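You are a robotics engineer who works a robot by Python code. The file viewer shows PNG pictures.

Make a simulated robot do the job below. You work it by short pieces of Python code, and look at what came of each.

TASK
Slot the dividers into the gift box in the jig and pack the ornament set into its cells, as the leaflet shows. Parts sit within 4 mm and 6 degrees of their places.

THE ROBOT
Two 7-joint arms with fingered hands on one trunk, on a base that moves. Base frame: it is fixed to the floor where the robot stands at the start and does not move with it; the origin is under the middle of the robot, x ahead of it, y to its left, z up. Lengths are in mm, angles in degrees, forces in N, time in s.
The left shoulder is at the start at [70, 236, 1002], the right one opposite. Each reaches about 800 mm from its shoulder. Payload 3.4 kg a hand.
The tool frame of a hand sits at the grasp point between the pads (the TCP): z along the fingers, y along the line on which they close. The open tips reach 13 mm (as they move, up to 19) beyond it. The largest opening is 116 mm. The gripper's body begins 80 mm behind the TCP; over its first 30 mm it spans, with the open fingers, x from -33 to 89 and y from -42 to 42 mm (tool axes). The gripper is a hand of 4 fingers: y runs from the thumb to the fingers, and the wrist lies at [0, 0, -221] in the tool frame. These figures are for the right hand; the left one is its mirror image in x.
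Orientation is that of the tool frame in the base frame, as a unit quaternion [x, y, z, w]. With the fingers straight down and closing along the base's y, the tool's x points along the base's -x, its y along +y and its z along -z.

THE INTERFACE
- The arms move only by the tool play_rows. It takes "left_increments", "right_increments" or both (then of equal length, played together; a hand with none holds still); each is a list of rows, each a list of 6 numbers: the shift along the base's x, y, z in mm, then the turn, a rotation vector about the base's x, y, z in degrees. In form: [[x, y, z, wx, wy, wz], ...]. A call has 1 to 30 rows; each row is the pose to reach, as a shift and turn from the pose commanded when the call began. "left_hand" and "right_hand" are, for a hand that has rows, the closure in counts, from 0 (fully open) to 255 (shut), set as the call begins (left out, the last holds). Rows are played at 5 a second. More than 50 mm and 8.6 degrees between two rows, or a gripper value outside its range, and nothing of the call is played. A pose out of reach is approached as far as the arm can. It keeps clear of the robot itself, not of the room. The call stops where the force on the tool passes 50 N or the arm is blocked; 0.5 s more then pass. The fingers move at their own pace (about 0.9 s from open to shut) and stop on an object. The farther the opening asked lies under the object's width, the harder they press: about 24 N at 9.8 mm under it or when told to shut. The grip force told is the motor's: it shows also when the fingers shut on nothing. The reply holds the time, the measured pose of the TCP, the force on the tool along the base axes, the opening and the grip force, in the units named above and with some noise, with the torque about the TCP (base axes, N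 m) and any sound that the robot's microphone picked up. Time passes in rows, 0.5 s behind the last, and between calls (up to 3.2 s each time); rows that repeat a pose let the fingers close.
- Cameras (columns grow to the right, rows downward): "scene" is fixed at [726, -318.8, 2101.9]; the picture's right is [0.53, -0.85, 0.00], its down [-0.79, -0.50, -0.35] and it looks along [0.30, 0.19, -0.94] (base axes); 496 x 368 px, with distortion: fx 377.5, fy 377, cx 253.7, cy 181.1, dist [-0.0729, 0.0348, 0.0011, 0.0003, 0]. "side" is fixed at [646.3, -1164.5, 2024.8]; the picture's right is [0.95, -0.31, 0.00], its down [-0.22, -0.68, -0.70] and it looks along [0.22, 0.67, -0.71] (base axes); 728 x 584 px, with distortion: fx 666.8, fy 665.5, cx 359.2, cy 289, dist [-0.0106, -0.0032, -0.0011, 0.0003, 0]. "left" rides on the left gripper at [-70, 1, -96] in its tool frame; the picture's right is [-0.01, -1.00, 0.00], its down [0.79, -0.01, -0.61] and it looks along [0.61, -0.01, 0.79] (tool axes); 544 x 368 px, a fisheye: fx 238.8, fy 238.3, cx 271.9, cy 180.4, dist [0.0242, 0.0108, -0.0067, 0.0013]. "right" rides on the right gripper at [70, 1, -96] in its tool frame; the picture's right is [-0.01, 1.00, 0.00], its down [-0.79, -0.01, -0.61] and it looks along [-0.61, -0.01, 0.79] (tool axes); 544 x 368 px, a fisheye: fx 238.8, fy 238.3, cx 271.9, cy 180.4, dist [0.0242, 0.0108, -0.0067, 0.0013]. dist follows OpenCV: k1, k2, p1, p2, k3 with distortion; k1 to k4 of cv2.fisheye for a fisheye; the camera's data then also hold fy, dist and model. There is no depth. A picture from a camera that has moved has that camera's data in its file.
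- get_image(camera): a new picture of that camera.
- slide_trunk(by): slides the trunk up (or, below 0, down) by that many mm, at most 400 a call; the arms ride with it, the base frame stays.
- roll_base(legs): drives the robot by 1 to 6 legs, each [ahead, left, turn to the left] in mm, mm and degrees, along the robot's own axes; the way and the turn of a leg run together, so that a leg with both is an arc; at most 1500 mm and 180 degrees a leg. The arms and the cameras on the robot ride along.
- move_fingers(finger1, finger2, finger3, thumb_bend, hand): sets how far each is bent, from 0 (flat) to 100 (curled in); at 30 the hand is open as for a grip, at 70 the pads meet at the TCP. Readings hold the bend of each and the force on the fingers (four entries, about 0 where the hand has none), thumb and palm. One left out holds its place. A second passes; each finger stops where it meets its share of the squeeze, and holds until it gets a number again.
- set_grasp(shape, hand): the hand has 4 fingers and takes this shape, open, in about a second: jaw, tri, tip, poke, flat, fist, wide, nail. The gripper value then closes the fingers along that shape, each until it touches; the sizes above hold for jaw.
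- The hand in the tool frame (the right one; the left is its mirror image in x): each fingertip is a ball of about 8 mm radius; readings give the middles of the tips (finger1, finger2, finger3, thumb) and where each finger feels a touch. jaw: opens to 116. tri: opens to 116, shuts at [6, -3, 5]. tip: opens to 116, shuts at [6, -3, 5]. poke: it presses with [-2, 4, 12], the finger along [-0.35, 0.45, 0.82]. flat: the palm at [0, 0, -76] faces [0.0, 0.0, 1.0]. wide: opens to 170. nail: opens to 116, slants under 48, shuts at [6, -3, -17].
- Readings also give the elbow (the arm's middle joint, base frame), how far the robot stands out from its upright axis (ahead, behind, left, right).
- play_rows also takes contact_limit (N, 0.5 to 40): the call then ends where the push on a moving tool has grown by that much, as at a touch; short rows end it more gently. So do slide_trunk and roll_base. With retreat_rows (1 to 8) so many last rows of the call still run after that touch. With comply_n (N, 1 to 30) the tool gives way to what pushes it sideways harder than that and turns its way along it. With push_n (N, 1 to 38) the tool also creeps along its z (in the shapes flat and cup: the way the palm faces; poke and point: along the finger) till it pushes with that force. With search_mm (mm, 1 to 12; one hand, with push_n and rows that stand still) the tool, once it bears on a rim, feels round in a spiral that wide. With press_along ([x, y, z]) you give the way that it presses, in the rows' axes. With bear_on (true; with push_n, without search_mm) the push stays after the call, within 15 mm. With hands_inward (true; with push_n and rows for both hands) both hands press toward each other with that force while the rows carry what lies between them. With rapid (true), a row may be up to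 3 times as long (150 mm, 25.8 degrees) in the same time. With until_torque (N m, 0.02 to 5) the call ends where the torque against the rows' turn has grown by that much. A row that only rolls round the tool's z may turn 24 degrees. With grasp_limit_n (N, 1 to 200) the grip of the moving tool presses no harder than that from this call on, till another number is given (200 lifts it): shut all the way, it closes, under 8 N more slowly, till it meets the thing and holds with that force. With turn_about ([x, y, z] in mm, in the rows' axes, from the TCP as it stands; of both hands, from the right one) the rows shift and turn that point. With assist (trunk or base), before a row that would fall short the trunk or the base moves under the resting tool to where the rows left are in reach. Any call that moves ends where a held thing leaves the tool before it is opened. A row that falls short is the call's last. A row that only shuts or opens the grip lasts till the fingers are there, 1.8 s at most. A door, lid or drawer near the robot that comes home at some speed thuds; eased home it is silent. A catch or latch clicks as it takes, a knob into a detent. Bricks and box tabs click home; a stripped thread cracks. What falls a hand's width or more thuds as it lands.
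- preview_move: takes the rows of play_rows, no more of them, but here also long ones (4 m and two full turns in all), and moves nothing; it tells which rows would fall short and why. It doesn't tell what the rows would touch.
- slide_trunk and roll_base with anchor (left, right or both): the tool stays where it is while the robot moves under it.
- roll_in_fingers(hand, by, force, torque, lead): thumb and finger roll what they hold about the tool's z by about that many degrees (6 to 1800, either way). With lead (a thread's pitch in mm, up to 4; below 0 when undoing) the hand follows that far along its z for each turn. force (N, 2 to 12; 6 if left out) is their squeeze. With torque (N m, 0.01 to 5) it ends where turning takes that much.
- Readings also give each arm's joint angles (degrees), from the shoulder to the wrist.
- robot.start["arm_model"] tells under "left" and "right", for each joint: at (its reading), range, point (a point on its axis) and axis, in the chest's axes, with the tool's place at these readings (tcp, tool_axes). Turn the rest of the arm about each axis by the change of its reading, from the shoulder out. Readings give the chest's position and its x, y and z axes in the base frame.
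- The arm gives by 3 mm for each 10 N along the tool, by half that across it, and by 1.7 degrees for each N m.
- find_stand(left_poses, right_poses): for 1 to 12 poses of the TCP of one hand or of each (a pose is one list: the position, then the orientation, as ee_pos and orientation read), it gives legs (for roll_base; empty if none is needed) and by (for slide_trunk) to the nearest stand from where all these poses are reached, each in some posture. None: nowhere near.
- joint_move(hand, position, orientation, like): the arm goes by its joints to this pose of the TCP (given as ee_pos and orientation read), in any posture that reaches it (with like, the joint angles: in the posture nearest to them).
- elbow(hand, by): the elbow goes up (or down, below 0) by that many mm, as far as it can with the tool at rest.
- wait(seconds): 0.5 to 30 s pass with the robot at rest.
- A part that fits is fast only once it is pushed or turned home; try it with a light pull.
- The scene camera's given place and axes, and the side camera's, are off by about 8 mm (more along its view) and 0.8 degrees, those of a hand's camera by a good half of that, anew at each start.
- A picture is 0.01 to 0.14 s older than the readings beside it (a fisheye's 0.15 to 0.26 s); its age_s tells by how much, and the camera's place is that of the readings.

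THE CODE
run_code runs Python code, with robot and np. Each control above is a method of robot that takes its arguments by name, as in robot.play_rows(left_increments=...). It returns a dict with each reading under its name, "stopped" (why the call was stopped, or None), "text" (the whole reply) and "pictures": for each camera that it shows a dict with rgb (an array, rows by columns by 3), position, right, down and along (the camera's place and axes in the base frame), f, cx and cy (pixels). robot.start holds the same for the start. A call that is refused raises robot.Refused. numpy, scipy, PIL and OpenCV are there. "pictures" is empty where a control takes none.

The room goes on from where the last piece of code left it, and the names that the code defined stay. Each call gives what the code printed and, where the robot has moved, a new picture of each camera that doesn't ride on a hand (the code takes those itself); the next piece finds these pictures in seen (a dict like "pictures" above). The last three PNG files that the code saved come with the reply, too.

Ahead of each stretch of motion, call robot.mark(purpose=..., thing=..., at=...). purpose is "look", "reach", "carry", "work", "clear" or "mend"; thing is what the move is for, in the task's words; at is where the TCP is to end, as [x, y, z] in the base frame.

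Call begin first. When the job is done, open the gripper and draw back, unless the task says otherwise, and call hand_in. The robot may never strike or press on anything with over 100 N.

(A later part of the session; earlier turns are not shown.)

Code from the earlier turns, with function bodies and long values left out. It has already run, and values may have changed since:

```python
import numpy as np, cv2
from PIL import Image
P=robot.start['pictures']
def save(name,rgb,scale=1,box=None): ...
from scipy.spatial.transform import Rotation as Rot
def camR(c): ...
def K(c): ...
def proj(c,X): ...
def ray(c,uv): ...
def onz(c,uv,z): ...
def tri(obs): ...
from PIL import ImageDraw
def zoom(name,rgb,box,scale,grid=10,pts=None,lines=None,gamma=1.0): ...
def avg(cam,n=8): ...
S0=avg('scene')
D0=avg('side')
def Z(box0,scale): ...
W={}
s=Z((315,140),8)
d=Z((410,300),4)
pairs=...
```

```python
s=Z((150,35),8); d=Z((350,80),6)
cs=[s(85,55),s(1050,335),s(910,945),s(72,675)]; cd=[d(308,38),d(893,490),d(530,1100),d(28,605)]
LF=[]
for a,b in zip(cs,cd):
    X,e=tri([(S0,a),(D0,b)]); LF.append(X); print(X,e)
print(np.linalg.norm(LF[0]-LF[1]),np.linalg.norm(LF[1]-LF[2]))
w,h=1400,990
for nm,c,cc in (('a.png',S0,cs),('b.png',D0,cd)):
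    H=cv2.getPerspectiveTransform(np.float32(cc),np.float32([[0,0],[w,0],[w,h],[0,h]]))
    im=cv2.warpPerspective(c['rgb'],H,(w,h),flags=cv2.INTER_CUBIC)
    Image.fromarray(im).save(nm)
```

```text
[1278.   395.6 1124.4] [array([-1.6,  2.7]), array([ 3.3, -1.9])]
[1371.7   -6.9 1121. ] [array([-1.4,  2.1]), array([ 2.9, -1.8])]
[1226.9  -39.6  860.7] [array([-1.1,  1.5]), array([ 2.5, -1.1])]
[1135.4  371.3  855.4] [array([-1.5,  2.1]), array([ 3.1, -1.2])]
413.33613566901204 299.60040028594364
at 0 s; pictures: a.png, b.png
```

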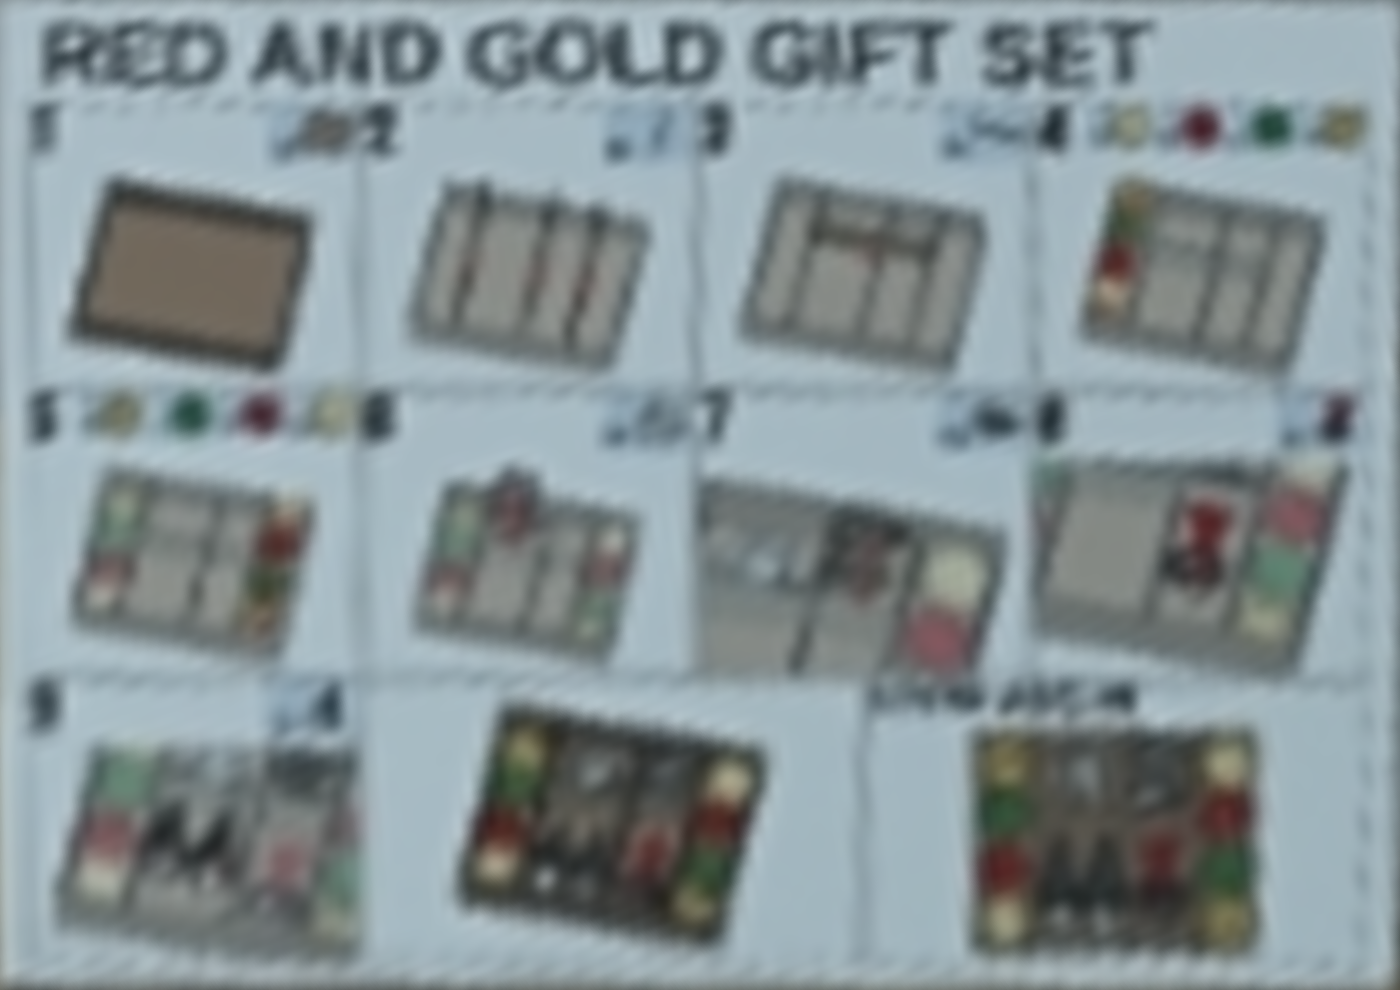

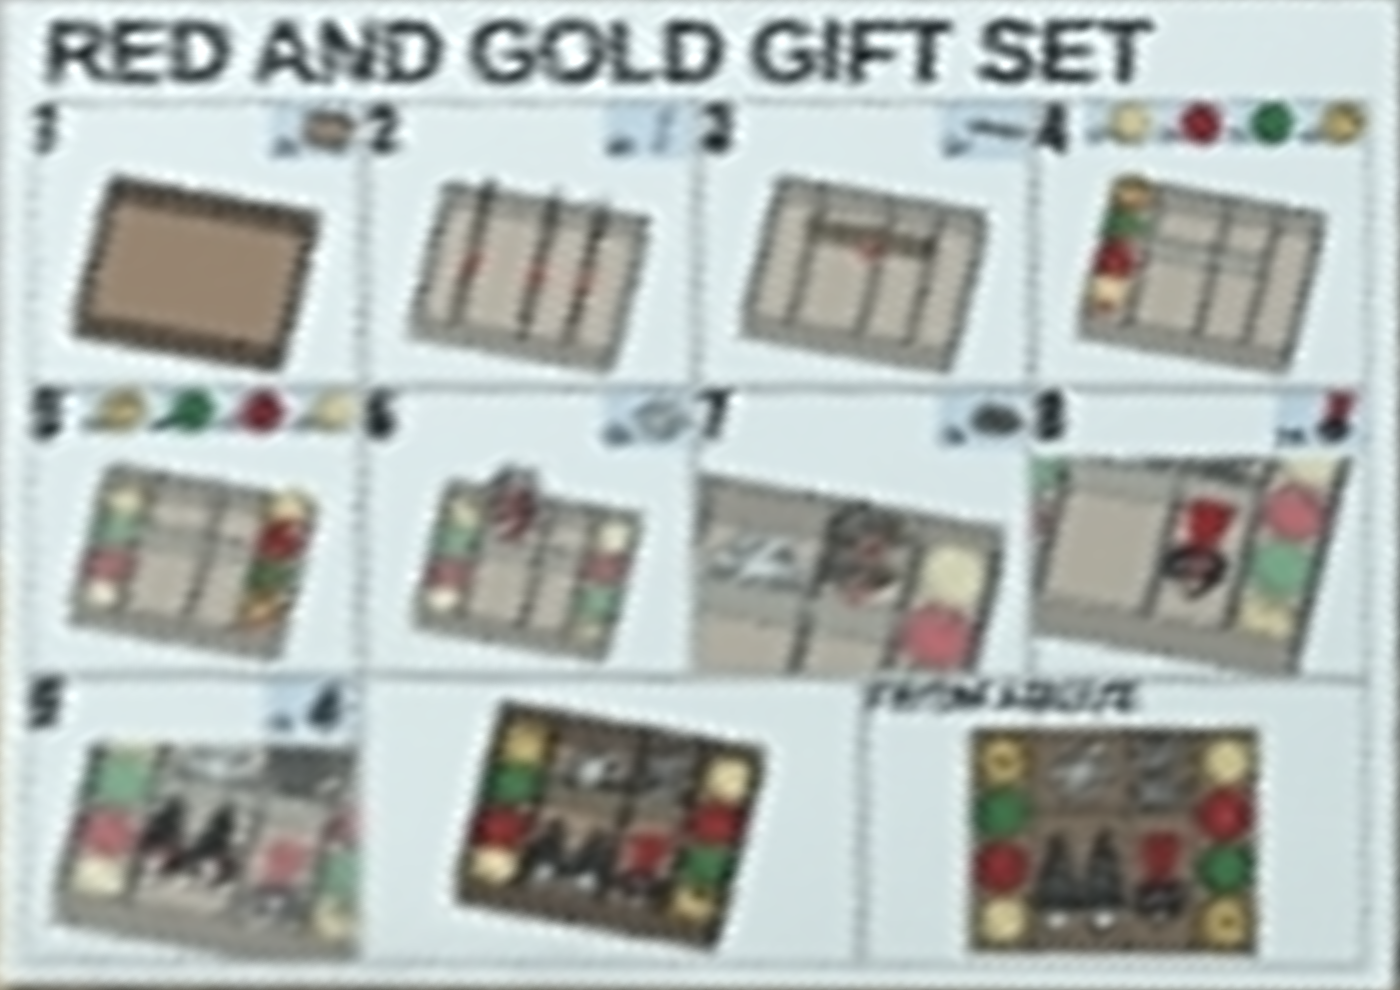

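```python
R0=avg('right'); L0=avg('left')
zoom('a.png',D0['rgb'],(0,180,480,584),2.5,grid=20)
zoom('b.png',R0['rgb'],(0,60,544,368),2.6,grid=20)
zoom('c.png',L0['rgb'],(240,60,544,368),3.5,grid=20)
```

```text
at 0 s; pictures: a.png, b.png, c.png
```

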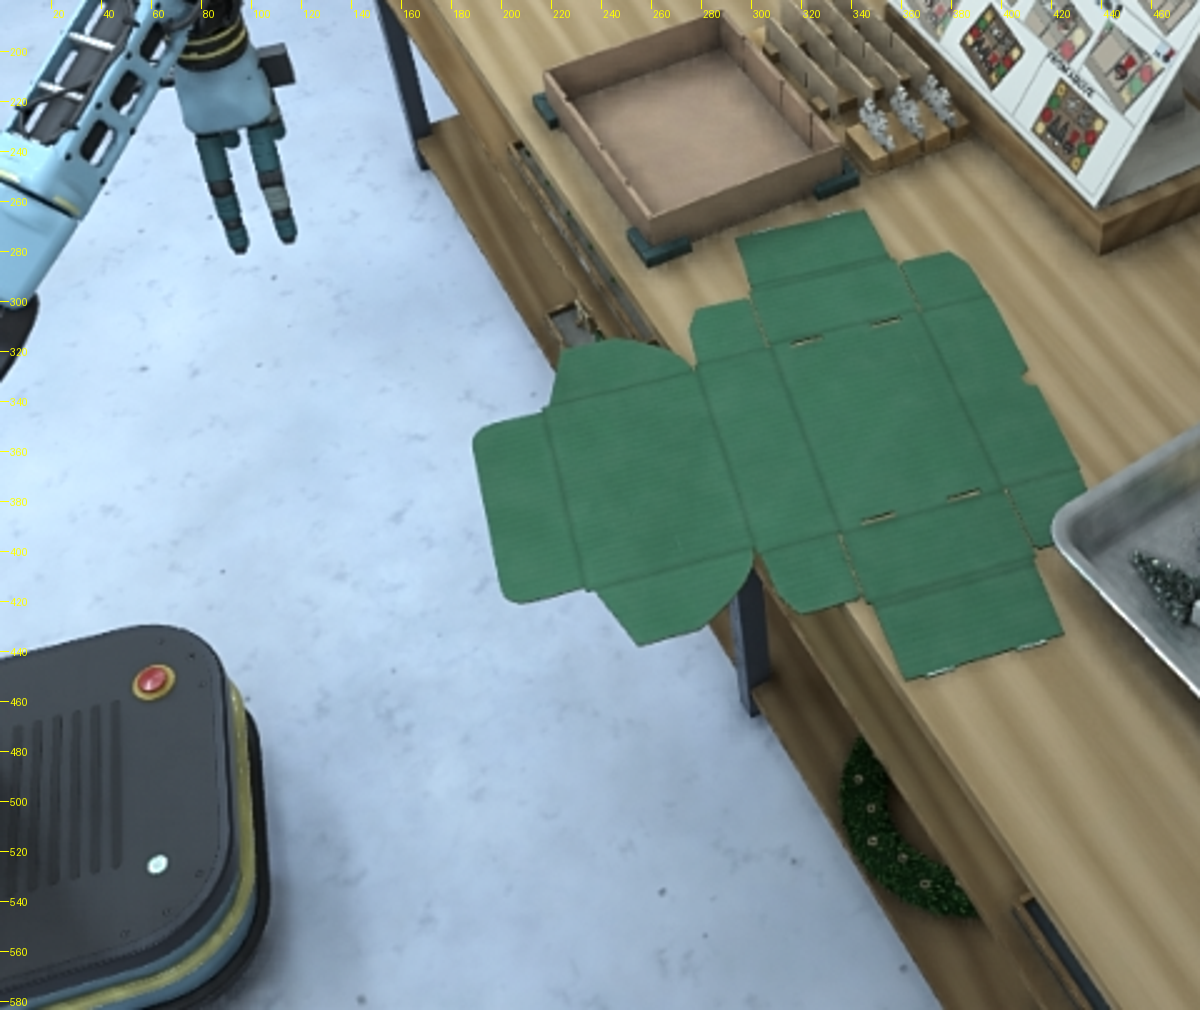

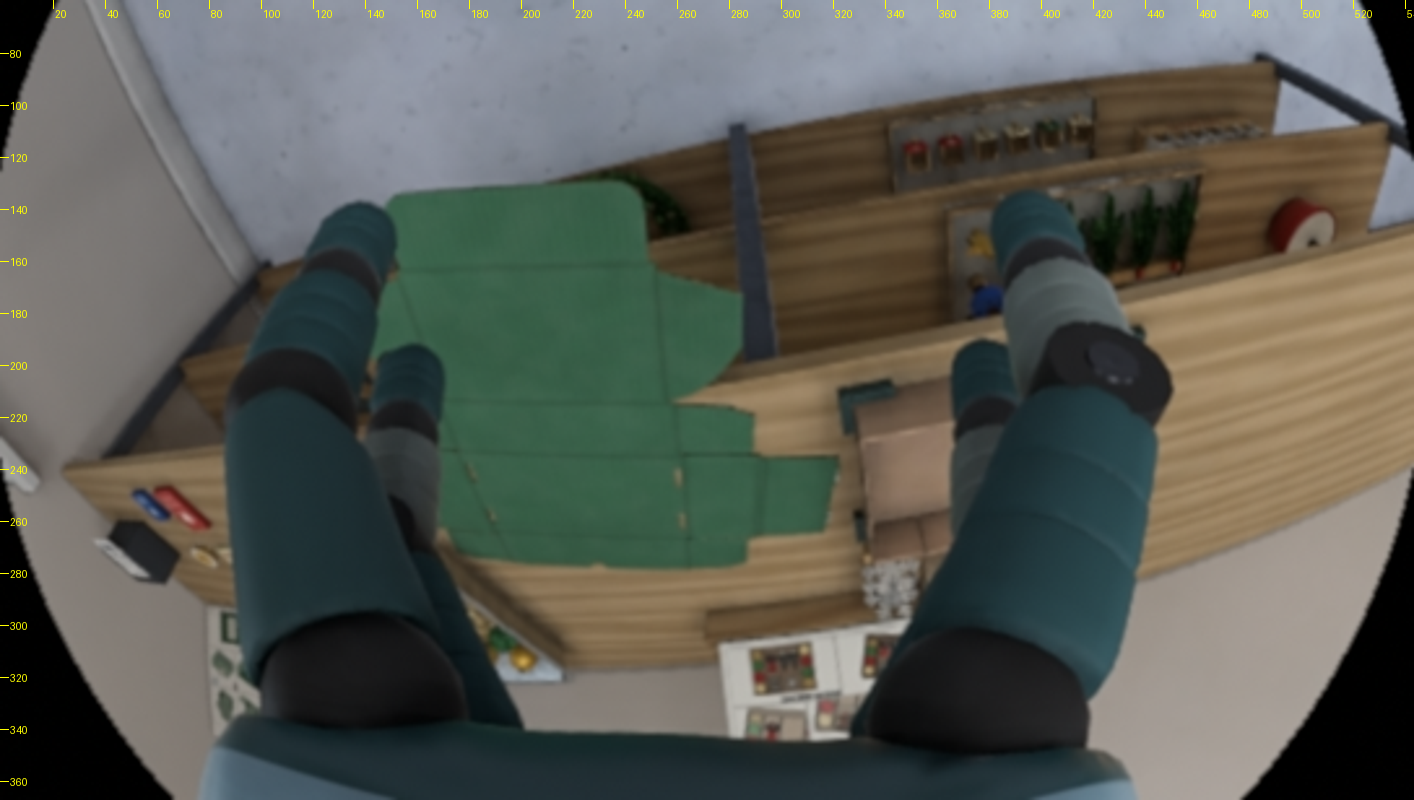

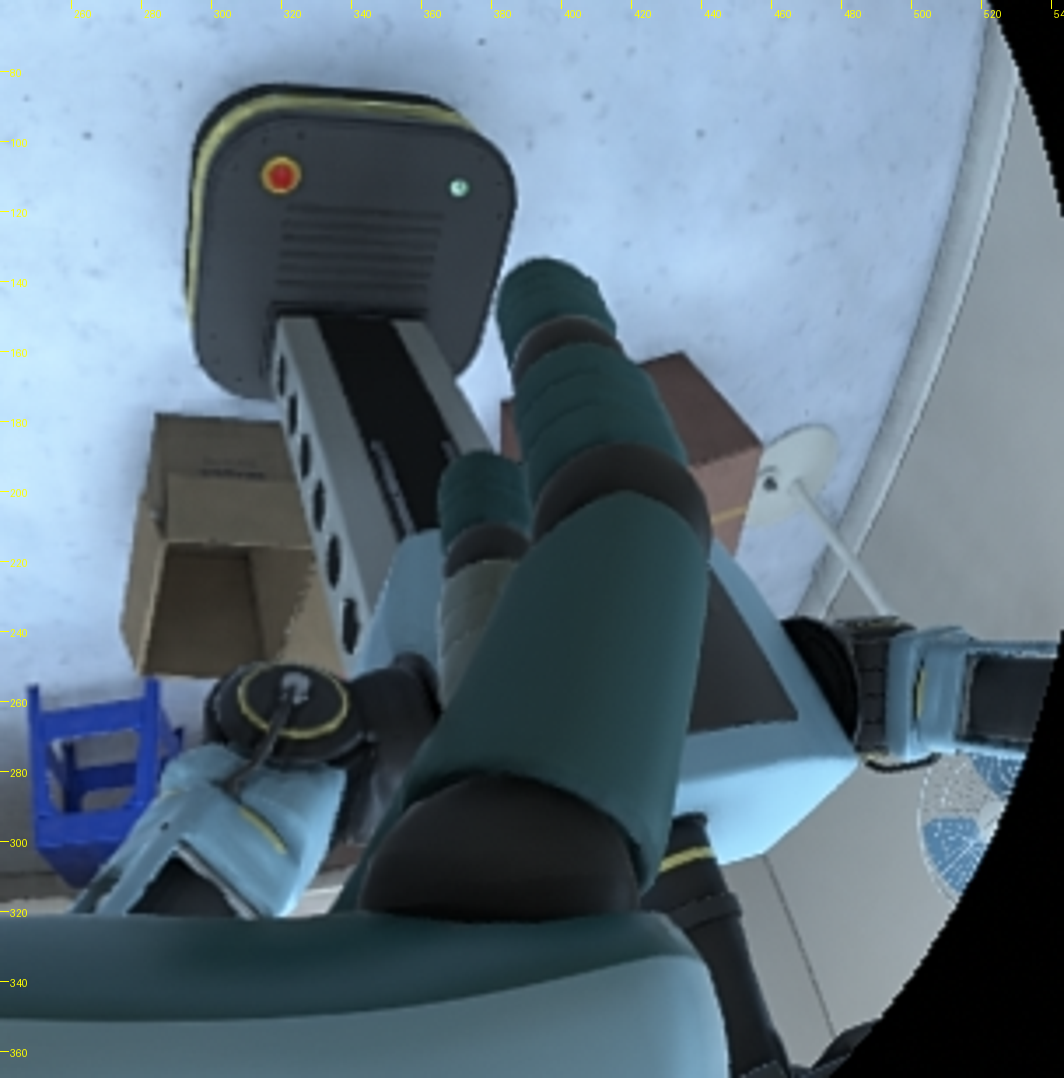

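```python
th0=np.radians(13.3)
U=np.array([np.cos(th0),np.sin(th0),0]); V=np.array([-np.sin(th0),np.cos(th0),0]); ZZ=np.array([0,0,1.])
RB=np.array([U,V,ZZ]).T
def toB(X): return np.array(X,float)@RB
def frB(b): return np.array(b,float)@RB.T
d=Z((0,180),2.5); r=Z((0,60),2.6); l=Z((240,60),3.5)
for k,a,b in [('legfoot',d(752,716),r(738,125)),('legfoot2',d(424,170),r(1258,55)),('cardNL',d(478,430),r(635,187)),('cardNR',d(507,598),r(392,198)),('card g2',d(737,238),r(838,457)),('card g1',d(865,210),r(827,530)),('boxNR',d(652,220),r(862,440))]:
    X,e=tri([(D0,a),(R0,b)]); print(k,X,toB(X),e)
for k,a,b in [('estop',d(153,680),l(281,174)),('led',d(157,864),l(459,187))]:
    X,e=tri([(D0,a),(L0,b)]); print(k,X,e)
zb=X[2]
print('base outline top',onz(L0,[l(300,118),l(430,125),l(510,190),l(200,200),l(200,340),l(280,320),l(420,320)],zb))
print('base outline low',onz(L0,[l(300,84),l(430,97),l(186,270)],40))
print('table edge',toB(onz(D0,[d(430,0),d(660,340),d(880,660),d(1130,990)],804)))
print('table edge r',toB(onz(R0,[r(740,380),r(900,357),r(1200,290)],804)))
print('card',toB(onz(D0,[d(478,430),d(507,598),d(640,645),d(563,348),d(612,340),d(905,678),d(1063,633),d(1080,465),d(965,260)],805)))
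print('tray rim',toB(onz(S0,[(343,146),(428,165),(414,274),(322,251)],850)))
for k in W: print(k,toB(W[k]))
print([toB(x) for x in LF])
```

```text
legfoot [823.9   6.6   1.5] [ 803.3 -183.1    1.5] [array([ 2.9, -3.3]), array([-1.2, -2.4])]
legfoot2 [ 528.3 1137.9  114.3] [775.9 985.9 114.3] [array([ 0.3, -2.5]), array([-1.4, -1.2])]
cardNL [581.5 -97.1 816.4] [ 543.5 -228.2  816.4] [array([ 2.3, -2.4]), array([-1.9, -3.7])]
cardNR [ 581.7 -287.2  810.1] [ 500.  -413.3  810.1] [array([ 3.7, -2.9]), array([-2.2, -4.3])]
card g2 [870.2  77.9 819.1] [ 864.8 -124.4  819.1] [array([ 0.4, -1.9]), array([-1.2, -1.5])]
card g1 [1011.8   85.9  812.3] [1004.4 -149.2  812.3] [array([ 0.3, -2.1]), array([-1.2, -1.4])]
boxNR [785.8  78.4 870.1] [ 782.8 -104.4  870.1] [array([ 0.5, -2.3]), array([-1.7, -2. ])]
estop [118.2 125.7 242.9] [array([ 2.6, -0.1]), array([-0.2,  1.6])]
led [ 118.  -119.2  242.4] [array([ 2. , -0.1]), array([-0.2,  1.1])]
base outline top [[ 201.6  108.9  242.4]
 [ 205.3  -62.   242.4]
 [ 125.9 -195.1  242.4]
 [  86.2  226.9  242.4]
 [-125.3  213.9  242.4]
 [ -90.2  103.4  242.4]
 [ -83.4 -104.   242.4]]
base outline low [[ 195.6   67.    40. ]
 [ 192.  -136.2   40. ]
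 [-117.9  219.2   40. ]]
table edge [[ 736.9  455.8  804. ]
 [ 734.9 -205.7  804. ]
 [ 735.7 -631.4  804. ]
 [ 750.3 -961.1  804. ]]
table edge r [[ 758.7 -196.7  804. ]
 [ 767.3  -52.7  804. ]
 [ 765.5  266.7  804. ]]
card [[ 537.9 -222.3  805. ]
 [ 490.8 -412.6  805. ]
 [ 569.4 -514.7  805. ]
 [ 648.  -166.8  805. ]
 [ 693.8 -182.   805. ]
 [ 744.4 -657.4  805. ]
 [ 881.7 -689.7  805. ]
 [ 999.2 -549.7  805. ]
 [1054.  -268.2  805. ]]
tray rim [[1318.2 -591.3  850. ]
 [1346.3 -906.6  850. ]
 [ 941.7 -928.7  850. ]
 [ 918.4 -619.7  850. ]]
boxFL [1015.7  184.6  854.7]
boxFR [1016.4  -94.6  854.1]
boxNR [790.4 -95.1 855.7]
boxNL [795.9 192.6 847.4]
slotF1 [1014.9  127.8  855. ]
slotF2 [1013.3   31.   857.6]
slotF3 [1013.6  -35.   856.4]
slotN1 [795.7 131.2 851.5]
slotN2 [795.3  36.  853.9]
slotN3 [795.2 -30.8 854.6]
green1 [1011.6 -149.4  805.8]
green2 [ 874.8 -114.6  801.5]
d4L [1164.7  180.9  857.6]
d4R [1164.5  -33.5  859.2]
d3L [1128.9  181.7  859.8]
d3R [1126.5  -36.   864.7]
d2L [1093.6  183.6  857.6]
d2R [1092.3  -33.3  861.6]
d1L [1062.   159.7  849.4]
d1R [1056.   -15.6  860.1]
d4slot [1167.4   48.9  851.7]
d3slot [1128.3   42.8  858.4]
d2slot [1092.9   49.1  856.5]
sf1 [1068.4  -66.3  873.8]
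sf2 [1107.5  -67.9  875.9]
sf3 [1148.4  -64.8  873.1]
leafBL [1188.5   99.   858.2]
jigNR [ 778.9 -104.8  808.7]
o_gold1 [1265.6 -671.   835.3]
o_gold2 [1261.3 -746.3  836.1]
o_red1 [1267.7 -829.8  837.1]
o_red2 [1198.9 -834.9  836.7]
o_green1 [1186.8 -666.7  832.5]
o_green2 [1123.4 -756.6  832. ]
o_straw1 [1192.3 -750.7  834.1]
o_straw2 [1117.6 -673.3  833.6]
o_cone1 [1132.7 -843.4  820.9]
o_cone2 [1066.6 -843.   821.9]
o_cube1 [ 990.8 -748.5  838.1]
o_cube2 [1001.1 -872.6  838.3]
o_tip1 [ 983.1 -658.7  811. ]
o_tip2 [ 993.6 -780.5  806.9]
o_head [1052.8 -678.3  820.7]
o_skirtA [1078.2 -758.2  812.3]
o_skirtB [1040.4 -760.9  814.9]
[array([1334.8,   91. , 1124.4]), array([1333.3, -322.3, 1121. ]), array([1184.9, -320.8,  860.7]), array([1190.4,  100.2,  855.4])]
at 0 s; pictures: none, as the robot has not moved
```

```python
AM=robot.start['arm_model']
def fk(q,hand='right'):
    m=AM[hand]; T=np.eye(4); pts=[]
    for i in range(7):
        a=np.array(m['axis'][i],float); a/=np.linalg.norm(a); p=np.array(m['point'][i],float)
        pts.append(T[:3,:3]@p+T[:3,3])
        Rm=Rot.from_rotvec(a*np.radians(q[i]-m['at'][i])).as_matrix()
        A=np.eye(4); A[:3,:3]=Rm; A[:3,3]=p-Rm@p; T=T@A
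    return T[:3,:3]@np.array(m['tcp'])+T[:3,3], T[:3,:3]@np.array(m['tool_axes']).T, np.array(pts)
q=list(AM['right']['at'])
for j4 in (2,10,20,30,46,90,144):
    q[3]=j4; p,Rm,pts=fk(q); print(j4,np.linalg.norm(pts[5]-pts[1]))
print(np.linalg.norm(pts[3]-pts[1]),np.linalg.norm(pts[5]-pts[3]))
# shelf front edge: intersect planes of two cameras
d=Z((0,180),2.5); r=Z((0,60),2.6); l=Z((240,60),3.5)
def plane(c,a,b):
    n=np.cross(ray(c,a)[0],ray(c,b)[0]); n/=np.linalg.norm(n); return n,n@c['position']
def line2(p1,p2,vs):
    out=[]
    for v in vs:
        out.append(toB(np.linalg.solve(np.array([p1[0],p2[0],V]),[p1[1],p2[1],v])))
    return np.array(out)
print('low shelf',line2(plane(D0,d(420,147),d(940,1005)),plane(R0,r(560,178),r(1270,63)),[-600,-180,300]))
print('table edge',line2(plane(D0,d(430,0),d(1130,990)),plane(R0,r(740,380),r(1200,290)),[-600,-180,300]))
print('leg',toB(onz(D0,d(745,716),0)),toB(onz(R0,r(738,125),0)),toB(onz(R0,r(1258,55),0)),toB(onz(D0,d(424,170),0)))
for nm,px in [('carriage bottom',l(405,540)),('carriage bottom',l(438,533)),('chest corner',l(858,762)),('chest right edge',l(712,550)),('chest back',l(355,670))]:
    dd=ray(L0,px)[0]; print(nm,[L0['position']+dd*(x-L0['position'][0])/dd[0] for x in (-87,0,60,120)])
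```

```text
2 577.8928894674094
10 579.7893017563811
20 578.1983676645439
30 572.2187910070083
46 553.6501233670471
90 449.04892951610316
144 234.59100959574027
275.0043272386818 304.82726256029014
low shelf [[ 753.1 -600.   227.2]
 [ 754.1 -180.   230.1]
 [ 755.3  300.   233.5]]
table edge [[ 743.8 -600.   813.6]
 [ 734.5 -180.   830.2]
 [ 723.9  300.   849.1]]
leg [ 781.5 -183.2    0. ] [ 818.6 -180.     0. ] [ 825.6 1117.5    0. ] [ 793.7 1106.6    0. ]
carriage bottom [array([-87. ,  43.9, 676.1]), array([ -0. ,  88.6, 761.1]), array([ 60. , 119.5, 819.7]), array([120. , 150.4, 878.3])]
carriage bottom [array([-87. ,   5. , 667.4]), array([  0. ,  55.6, 753.7]), array([ 60. ,  90.5, 813.2]), array([120. , 125.4, 872.7])]
chest corner [array([ -87. , -361.6, 1002. ]), array([   0. , -255.7, 1037.9]), array([  60. , -182.7, 1062.6]), array([ 120. , -109.7, 1087.4])]
chest right edge [array([ -87. , -330.4,  711.9]), array([   0. , -229.3,  791.5]), array([  60. , -159.5,  846.4]), array([120. , -89.8, 901.3])]
chest back [array([-87. , 129.5, 831.9]), array([ -0. , 161.4, 893.4]), array([ 60. , 183.3, 935.8]), array([120. , 205.3, 978.3])]
at 0 s; pictures: none, as the robot has not moved
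```

```python
def pose(r,hand='right'): return np.array(r[hand+'_ee_pos'],float),Rot.from_quat(r[hand+'_orientation'])
RBr=Rot.from_matrix(RB)
DOWN=Rot.from_quat([0,1,0,0])
def ori(yaw=0,pitch=0,roll=0):
    # bench axes; yaw 0: closing along v, right camera on the near side; pitch>0 leans the fingers ahead (+u); roll>0 leans them to the left (+v)
    return RBr*Rot.from_euler('x',roll,degrees=True)*Rot.from_euler('y',-pitch,degrees=True)*Rot.from_euler('z',yaw,degrees=True)*DOWN
def snap(cam='right',n=4,hand=None):
    hand=hand or (cam if cam in('left','right') else 'right')
    ims=[];ps=[];qs=[];cs=[];tips=[];F=[]
    for i in range(n):
        r=robot.get_image(camera=cam); c=r['pictures'][cam]; ims.append(c['rgb'].astype(float)); cs.append(c)
        ps.append(r[hand+'_ee_pos']); qs.append(r[hand+'_orientation']); tips.append(r[hand+'_fingertips']); F.append(r[hand+'_force'])
    c=dict(c); c['rgb']=np.clip(np.mean(ims,0)+.5,0,255).astype(np.uint8)
    c['position']=np.mean([x['position'] for x in cs],0)
    Rm=Rot.from_matrix([camR(x) for x in cs]).mean().as_matrix(); c['right'],c['down'],c['along']=Rm
    c['p']=np.mean(ps,0); c['R']=Rot.from_quat(qs).mean(); c['tips']=np.mean(tips,0); c['F']=np.mean(F,0); c['r']=r
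    c['sd']=(np.std(ps,0),np.std([x['position'] for x in cs],0))
    return c
r=robot.get_image(camera='right'); print(r['text']); print(r.keys())
c=snap('right',8); print(c['p'],c['sd'],c['R'].as_quat(),c['tips'])
Rt=c['R'].as_matrix(); print(np.round((c['position']-c['p'])@Rt,2), np.round(camR(c)@Rt,4).tolist())
```

```text
taken
dict_keys(['stopped', 'text', 'taken', 'pictures'])
Traceback (most recent call last):
  File "code9", line 21, in <module>
    c=snap('right',8); print(c['p'],c['sd'],c['R'].as_quat(),c['tips'])
  File "code9", line 13, in snap
    ps.append(r[hand+'_ee_pos']); qs.append(r[hand+'_orientation']); tips.append(r[hand+'_fingertips']); F.append(r[hand+'_force'])
              ~^^^^^^^^^^^^^^^^
KeyError: 'right_ee_pos'
at 0 s; pictures: none, as the robot has not moved
```

```python
np.set_printoptions(precision=4)
cs=[robot.get_image(camera='right')['pictures']['right'] for i in range(6)]
for c in cs: print(c['position'],c['right'],c['down'],c['along'],c['age_s'])
p,Rr=pose(robot.start)
c=P['right']; print((c['position']-p)@Rr.as_matrix(), camR(c)@Rr.as_matrix())
print(robot.start['right_orientation'],p)
np.set_printoptions(precision=1)
```

```text
[ 403.9  -40.9 1206.3] [ 0.0091  1.     -0.0019] [ 0.7959 -0.0061  0.6054] [ 0.6053 -0.0071 -0.7959] 0.2
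[ 403.9  -40.9 1206.3] [ 0.0091  1.     -0.0019] [ 0.7959 -0.0061  0.6054] [ 0.6053 -0.0071 -0.7959] 0.2
[ 403.9  -40.9 1206.3] [ 0.0091  1.     -0.0019] [ 0.7959 -0.0061  0.6054] [ 0.6053 -0.0071 -0.7959] 0.2
[ 403.9  -40.9 1206.3] [ 0.0091  1.     -0.0019] [ 0.7959 -0.0061  0.6054] [ 0.6053 -0.0071 -0.7959] 0.2
[ 403.9  -40.9 1206.3] [ 0.0091  1.     -0.0019] [ 0.7959 -0.0061  0.6054] [ 0.6053 -0.0071 -0.7959] 0.2
[ 403.9  -40.9 1206.3] [ 0.0091  1.     -0.0019] [ 0.7959 -0.0061  0.6054] [ 0.6053 -0.0071 -0.7959] 0.2
[ 69.0935   1.     -96.662 ] [[-0.0091  1.      0.0019]
 [-0.7947 -0.0061 -0.607 ]
 [-0.6069 -0.0071  0.7947]]
[0.0, 1.0, 0.0, -0.001] [ 472.8  -41.9 1109.5]
at 0 s; pictures: none, as the robot has not moved
```

```python
from scipy.spatial.transform import Slerp
LAST={'r':robot.start}
def rep(r,hand='right',full=False):
    LAST['r']=r
    if full: print(r['text']); return
    p,Rr=pose(r,hand); e=(RBr.inv()*Rr*DOWN.inv()).as_euler('zyx',degrees=True)
    print('t',r['clock'],'stop',r['stopped'],'|',hand,toB(p),'yaw,pitch,roll',np.array([e[0],-e[1],e[2]]),'F',toB(r[hand+'_force']),'M',np.round(toB(r[hand+'_moment']),2).tolist(),'gap',r[hand+'_finger_gap'],'grip',r[hand+'_gripper_force'],'ff',r[hand+'_finger forces'])
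    print('   q',r[hand+'_joint angles'],'chest z',r['chest position'][2],'base',toB(list(r['robot x, y, heading'][:2])+[0])[:2],r['robot x, y, heading'][2])
    known=('clock','left_','right_','trunk','robot x','stands out','chest')
    for ln in r['text'].split('\n'):
        if not ln.startswith(known): print('   >>',ln)
def snap(cam='right',n=4):
    c=avg(cam,n); return c
def mkrows(p0,R0_,wps,v=40,w=7.5,ease=True,blend=0):
    # wps: list of (bench position, rotation or None); returns evenly paced rows through them
    Ps=[np.array(p0,float)];Rs=[R0_]
    for b,Rw in wps: Ps.append(frB(b)); Rs.append(Rw if Rw is not None else Rs[-1])
    seg=[max(np.linalg.norm(Ps[i+1]-Ps[i])/v,np.degrees((Rs[i+1]*Rs[i].inv()).magnitude())/w,1e-3) for i in range(len(wps))]
    rows=[]
    for i,sg in enumerate(seg):
        n=max(1,int(np.ceil(sg-1e-6))); ts=list(np.arange(1,n+1)/n)
        if ease and i==len(seg)-1 and n>=2: ts=ts[:-1]+[1-0.35/n,1]
        sl=Slerp([0,1],Rot.concatenate([Rs[i],Rs[i+1]]))
        for t in ts:
            p=Ps[i]+(Ps[i+1]-Ps[i])*t
            rows.append(list(p-Ps[0])+list(np.degrees((sl(t)*R0_.inv()).as_rotvec())))
    return [[float(x) for x in rw] for rw in rows]
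def move(wps,hand='right',grip=None,v=40,w=7.5,hold=0,preview=False,ease=True,quiet=False,**kw):
    p0,R0_=pose(LAST['r'],hand)
    rows=mkrows(p0,R0_,wps,v,w,ease); rows+=[rows[-1]]*hold
    a={hand+'_increments':rows}
    if preview:
        print(len(rows),robot.preview_move(**a)['text']); return
    if grip is not None: a[hand+'_hand']=int(grip)
    r=robot.play_rows(**a,**kw)
    if quiet: LAST['r']=r
    else: rep(r,hand)
    return r
def leg_to(u,v,hd):
    x,y,h=LAST['r']['robot x, y, heading']; tgt=frB([u,v,0])[:2]; dth=np.radians(hd+np.degrees(th0)-h)
    hh=np.radians(h); dl=np.array([[np.cos(hh),np.sin(hh)],[-np.sin(hh),np.cos(hh)]])@(tgt-[x,y])
    if abs(dth)>1e-4:
        Vm=np.array([[np.sin(dth),-(1-np.cos(dth))],[1-np.cos(dth),np.sin(dth)]])/dth; dl=np.linalg.solve(Vm,dl)
    return [float(dl[0]),float(dl[1]),float(np.degrees(dth))]
print(leg_to(540,300,0))
robot.mark(purpose='reach',thing='long divider',at=frB([860,60,1010]).tolist())
r=robot.slide_trunk(by=150,anchor='both'); rep(r); rep(r,'left')
tgt=toB([320,-240,1010])
move([(tgt,DOWN)],preview=True)
```

```text
[504.4334522523133, 362.32772354504186, 13.200000000000001]
t 2.8 stop None | right [ 450.2 -149.6 1109. ] yaw,pitch,roll [-13.3  -0.1  -0.1] F [ 0.2 -0.1  0.2] M [-0.02, -0.01, -0.02] gap 115.9 grip 0.1 ff [0.1, 0.0, 0.0, 0.0, 0.0, 0.0]
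   q [124.3, 17.4, -103.7, 80.2, 122.3, -93.5, -30.3] chest z 1152.3 base [-1.5 -1.3] 0.1
t 2.8 stop None | left [ 489.6  234.2 1143.5] yaw,pitch,roll [-13.4  -0.   -0. ] F [0.5 0.3 0. ] M [-0.02, 0.0, 0.01] gap 115.8 grip 0.1 ff [0.0, 0.0, 0.0, 0.0, 0.0, 0.0]
   q [-11.0, 130.9, 25.2, 98.1, -48.8, 92.9, -67.4] chest z 1152.3 base [-1.5 -1.3] 0.1
8 every row is in reach
right fingertips at the last pose, as now bent (base frame): [[300.0, -175.0, 1006.0], [338.0, -175.0, 1006.0], [338.0, -307.0, 1006.0], [300.0, -307.0, 1006.0]]
at 3 s; pictures: scene, side
```

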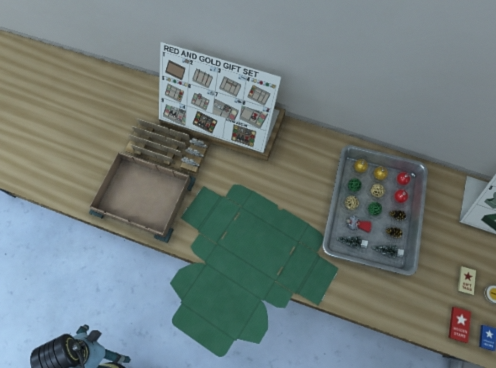

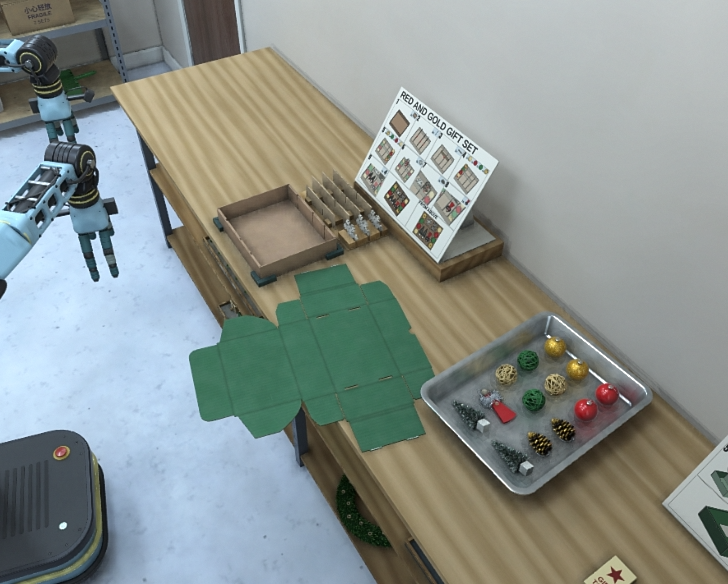

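```python
r=move([(toB([305,-245,945]),DOWN)])
r=robot.roll_base(legs=[leg_to(540,300,0)]); rep(r,full=True)
rep(r)
C=[]
c=snap(); c['p'],c['R']=pose(r); c['tips']=np.array(r['right_fingertips']); C.append(c)
save('a.png',c['rgb'],2.5)
np.set_printoptions(precision=3); print((c['position']-c['p'])@c['R'].as_matrix(), camR(c)@c['R'].as_matrix()); np.set_printoptions(precision=1)
```

```text
t 5.5 stop None | right [ 240.2 -310.2  947.7] yaw,pitch,roll [-13.3  -0.1   0. ] F [0.  0.1 0.1] M [0.02, -0.01, 0.02] gap 115.9 grip 0.1 ff [0.0, 0.1, 0.0, 0.0, 0.0, 0.1]
   q [124.0, 80.1, -120.1, 143.9, 96.1, -87.7, -27.9] chest z 1151.0 base [-1.5 -1.3] 0.1
   >> right joints allow a turn about the tool's z of: [200.0, -140.0]
clock: 9.4
left_ee_pos: [810.0, 829.4, 1142.5]
left_orientation: [-0.109, 0.994, -0.001, -0.002]
left_force: [0.2, 0.7, 0.9]
left_moment: [-0.04, -0.02, 0.02]
left_finger_gap: 115.8
left_gripper_force: 0.2
left_shape: jaw
left_bend: [30.0, 30.0, 30.0, 30.0]
left_finger forces: [0.0, 0.0, 0.1, 0.0, 0.0, 0.0]
left_fingertips: [[-19.2, 65.9, 5.2], [18.5, 65.7, 5.0], [18.7, -67.0, 5.2], [-19.0, -66.0, 5.7]]
left_joint angles: [-11.3, 131.1, 25.3, 97.7, -48.7, 92.9, -67.7]
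left_elbow: [509.2, 859.8, 1331.4]
right_ee_pos: [821.6, 231.5, 947.8]
right_orientation: [-0.108, 0.994, -0.001, -0.002]
right_force: [0.5, -0.2, -0.1]
right_moment: [-0.02, 0.0, 0.04]
right_finger_gap: 115.9
right_gripper_force: 0.1
right_shape: jaw
right_bend: [30.0, 30.0, 30.0, 30.0]
right_finger forces: [0.1, 0.0, 0.0, 0.1, 0.0, 0.0]
right_fingertips: [[19.2, 66.1, 5.3], [-18.8, 66.1, 4.9], [-19.1, -65.8, 5.4], [19.2, -65.9, 4.6]]
right_joint angles: [124.1, 80.4, -120.0, 143.9, 96.2, -87.9, -28.0]
right_elbow: [711.7, -56.7, 1178.1]
trunk travel left (down, up): [-658.0, 282.0]
robot x, y, heading: [469.6, 407.6, 12.5]
stands out: [518.0, 263.0, 510.0, 567.0]
chest position: [472.9, 408.2, 1152.0]
chest axes: [[0.9765, 0.2154, -0.0022], [-0.2154, 0.9765, -0.0002], [0.0021, 0.0007, 1.0]]
t 9.4 stop None | right [852.8  36.3 947.8] yaw,pitch,roll [-0.9 -0.2 -0.1] F [ 0.4 -0.3 -0.1] M [-0.02, 0.0, 0.04] gap 115.9 grip 0.1 ff [0.1, 0.0, 0.0, 0.1, 0.0, 0.0]
   q [124.1, 80.4, -120.0, 143.9, 96.2, -87.9, -28.0] chest z 1152.0 base [550.8 288.6] 12.5
[ 68.839  -0.77  -97.511] [[-0.008  1.    -0.001]
 [-0.794 -0.007 -0.608]
 [-0.608 -0.004  0.794]]
at 9 s; pictures: scene, side, a.png
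```

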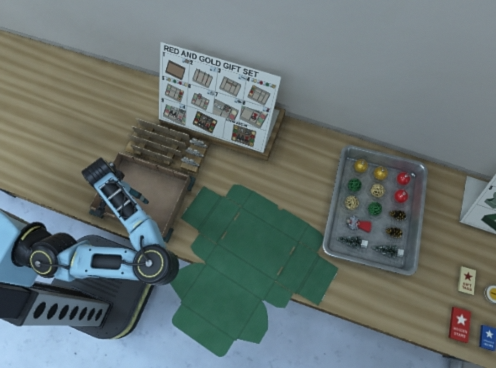

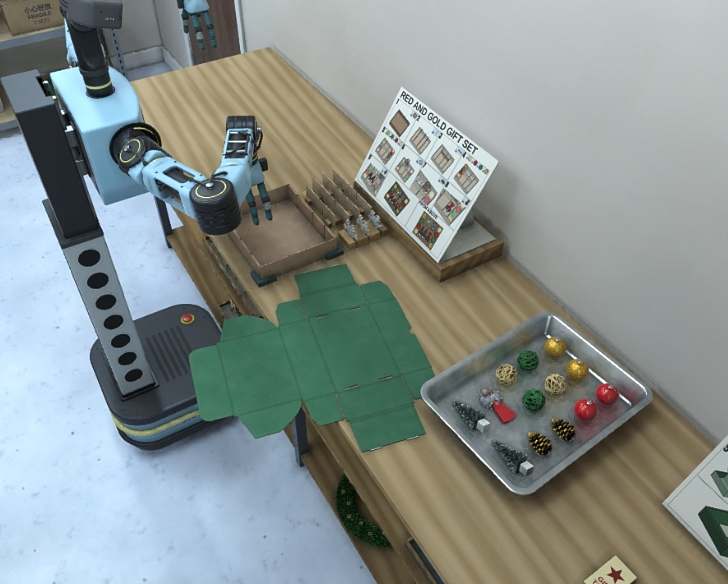

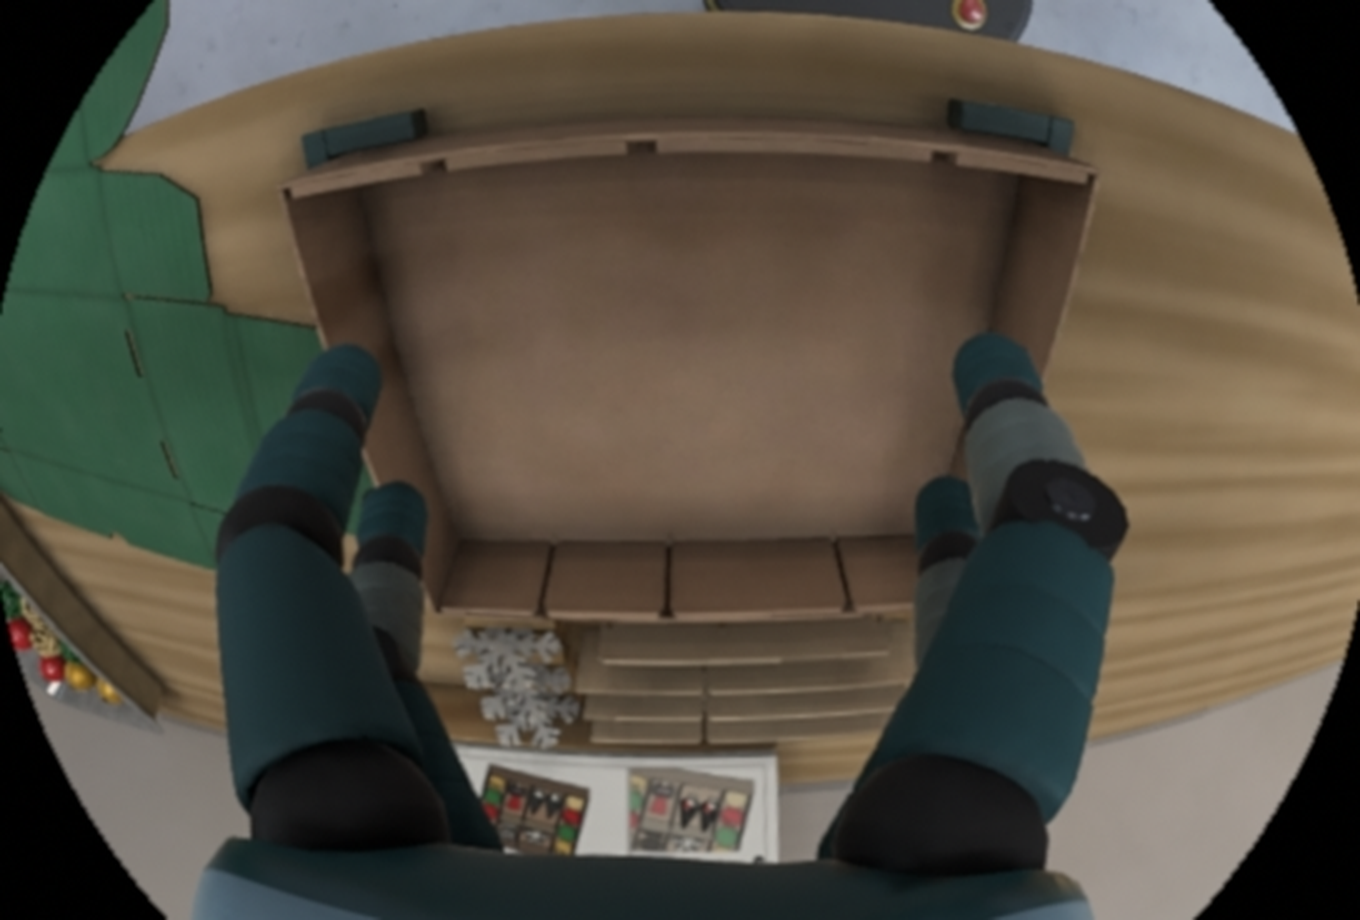

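```python
c=snap('right',12); c['p'],c['R']=C[0]['p'],C[0]['R']; c['tips']=C[0]['tips']; C[0]=c
zoom('a.png',c['rgb'],(105,35,275,100),8,gamma=0.7)
zoom('b.png',c['rgb'],(275,35,445,100),8,gamma=0.7)
zoom('c.png',c['rgb'],(165,200,375,345),6.5,gamma=0.7)
```

```text
at 9 s; pictures: a.png, b.png, c.png
```

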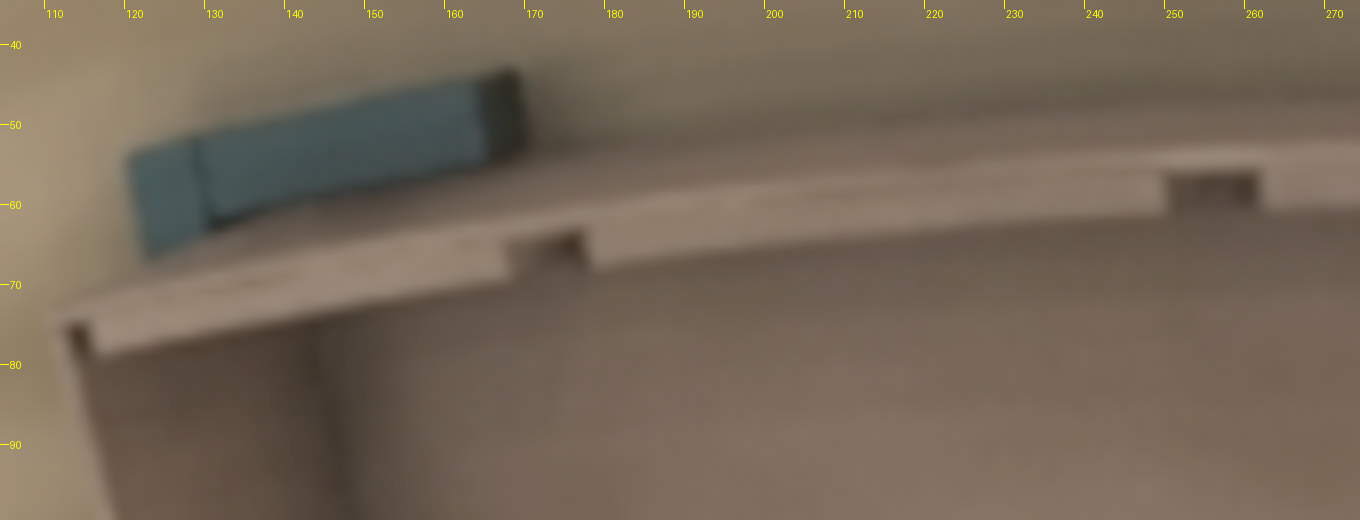

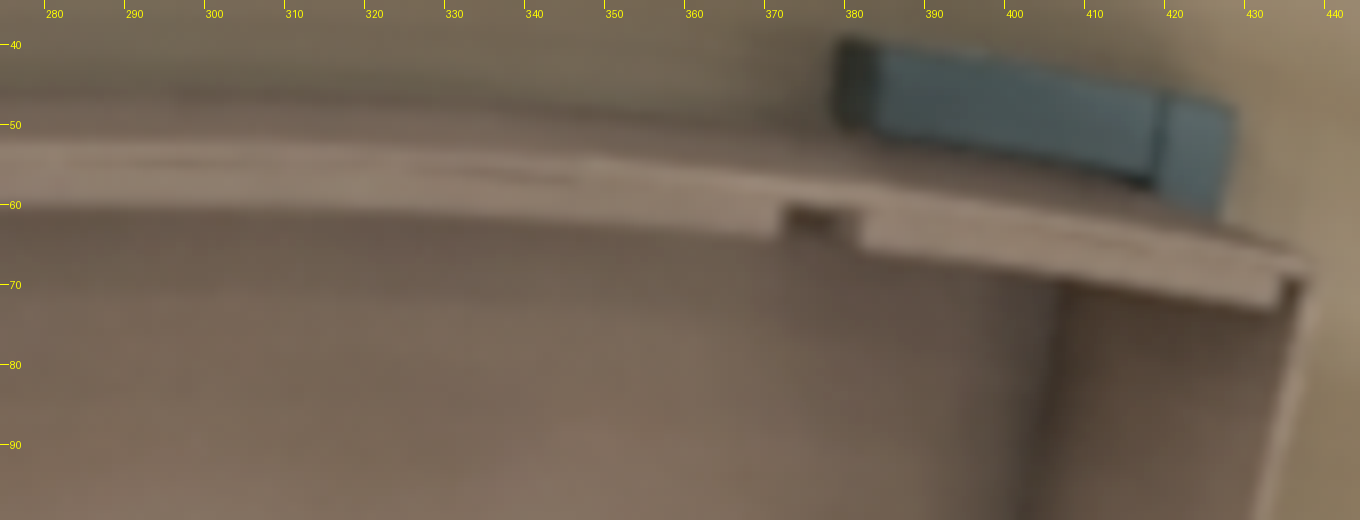

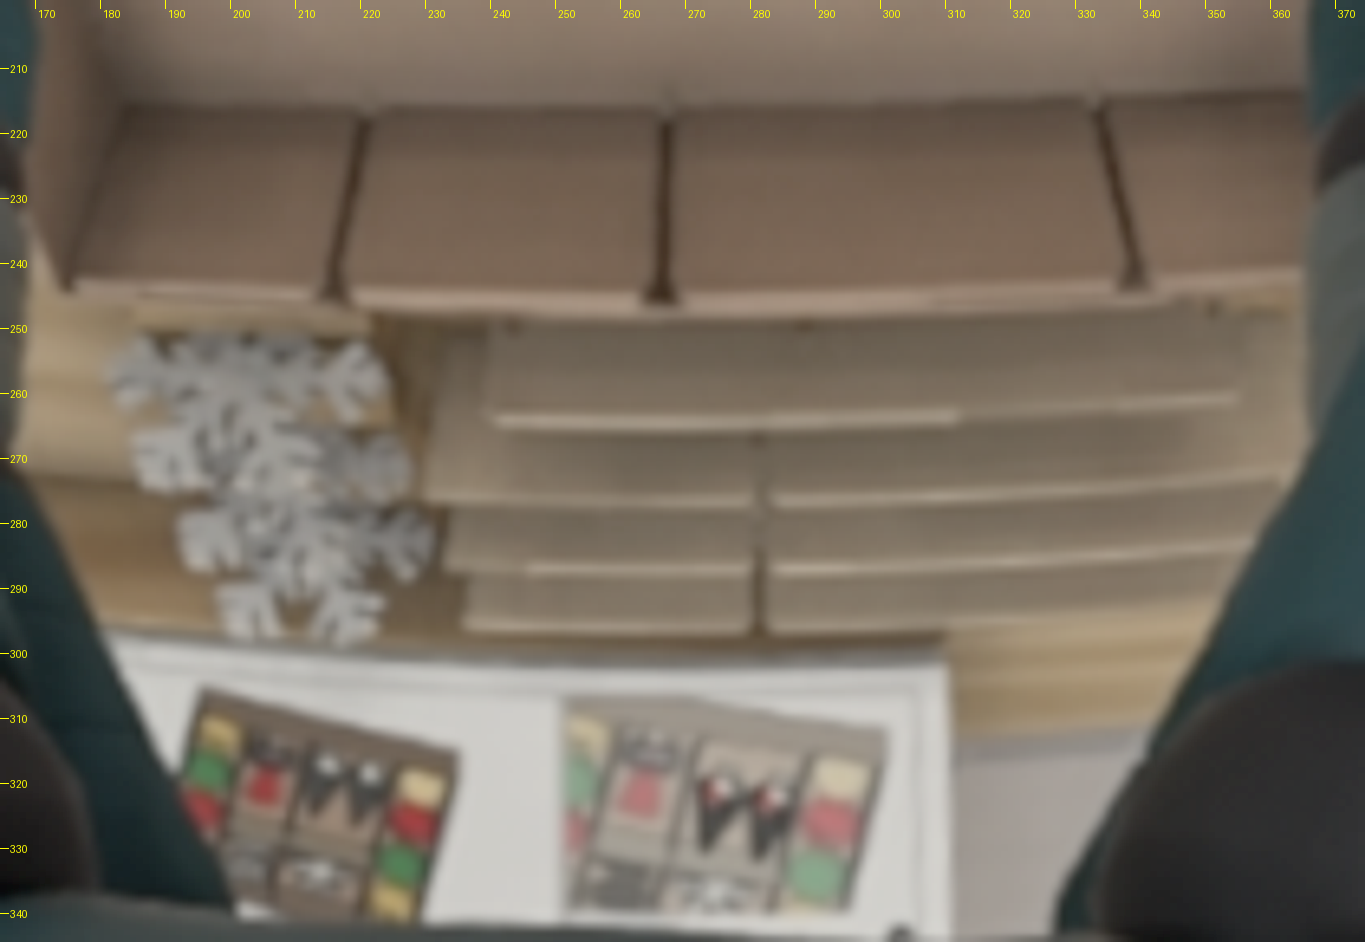

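```python
a=Z((105,35),8); b=Z((275,35),8); cc=Z((165,200),6.5)
OBS={}
def ob(name,i,uv): OBS.setdefault(name,{})[i]=np.array(uv,float)
# inner-face mouth middles (top), groove backs, corners
ob('N3i',0,a(551,274)); ob('N2i',0,a(1214,212)); ob('N1i',0,b(821,244))
ob('N3b',0,a(543,236)); ob('N2b',0,a(1212,171)); ob('N1b',0,b(826,206))
ob('F3b',0,cc(332,298)); ob('F2b',0,cc(659,304)); ob('F1b',0,cc(1134,289))
ob('F3f',0,cc(366,106)); ob('F2f',0,cc(667,106)); ob('F1f',0,cc(1096,98))
ob('cNR',0,a(50,314)); ob('cNL',0,b(1316,261)); ob('cFRi',0,cc(64,291))
ob('cNRi',0,a(66,326)); ob('cNLi',0,b(1301,279))
for k,o in OBS.items():
    print(k,toB(onz(C[0],o[0],855 if k[-1]!='f' else 807)))
for nm,pts in {'d1':[cc(490,420),cc(1240,398)],'d2':[cc(424,498),cc(762,502)],'d3':[cc(445,567),cc(760,570)],'d4':[cc(464,626),cc(758,632)]}.items():
    print(nm,toB(onz(C[0],pts,858)))
move([([1000,55,945],ori(-35))],preview=True)
```

```text
N3i [813.2 -44.1 855. ]
N2i [813.1  23.9 855. ]
N1i [813.2 121.4 855. ]
N3b [809.1 -44.3 855. ]
N2b [809.   23.9 855. ]
N1b [809.1 121.5 855. ]
F3b [1036.2  -44.3  855. ]
F2b [1037.3   22.8  855. ]
F1b [1037.8  120.2  855. ]
F3f [1028.3  -43.1  807. ]
F2f [1028.8   24.1  807. ]
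F1f [1029.9  119.7  807. ]
cNR [ 807.2 -106.4  855. ]
cNL [806.7 183.6 855. ]
cFRi [1037.5 -104.7  855. ]
cNRi [ 808.9 -104.6  855. ]
cNLi [809.1 182.  855. ]
d1 [[1076.5  -16.   858. ]
 [1078.2  152.3  858. ]]
d2 [[1112.3  -36.6  858. ]
 [1113.4   44.   858. ]]
d3 [[1148.6  -36.9  858. ]
 [1149.2   43.8  858. ]]
d4 [[1184.7  -37.1  858. ]
 [1187.4   43.6  858. ]]
6 every row is in reach
right fingertips at the last pose, as now bent (base frame): [[968.0, 352.0, 940.0], [1003.0, 338.0, 940.0], [954.0, 215.0, 940.0], [919.0, 229.0, 940.0]]
at 9 s; pictures: scene, side
```

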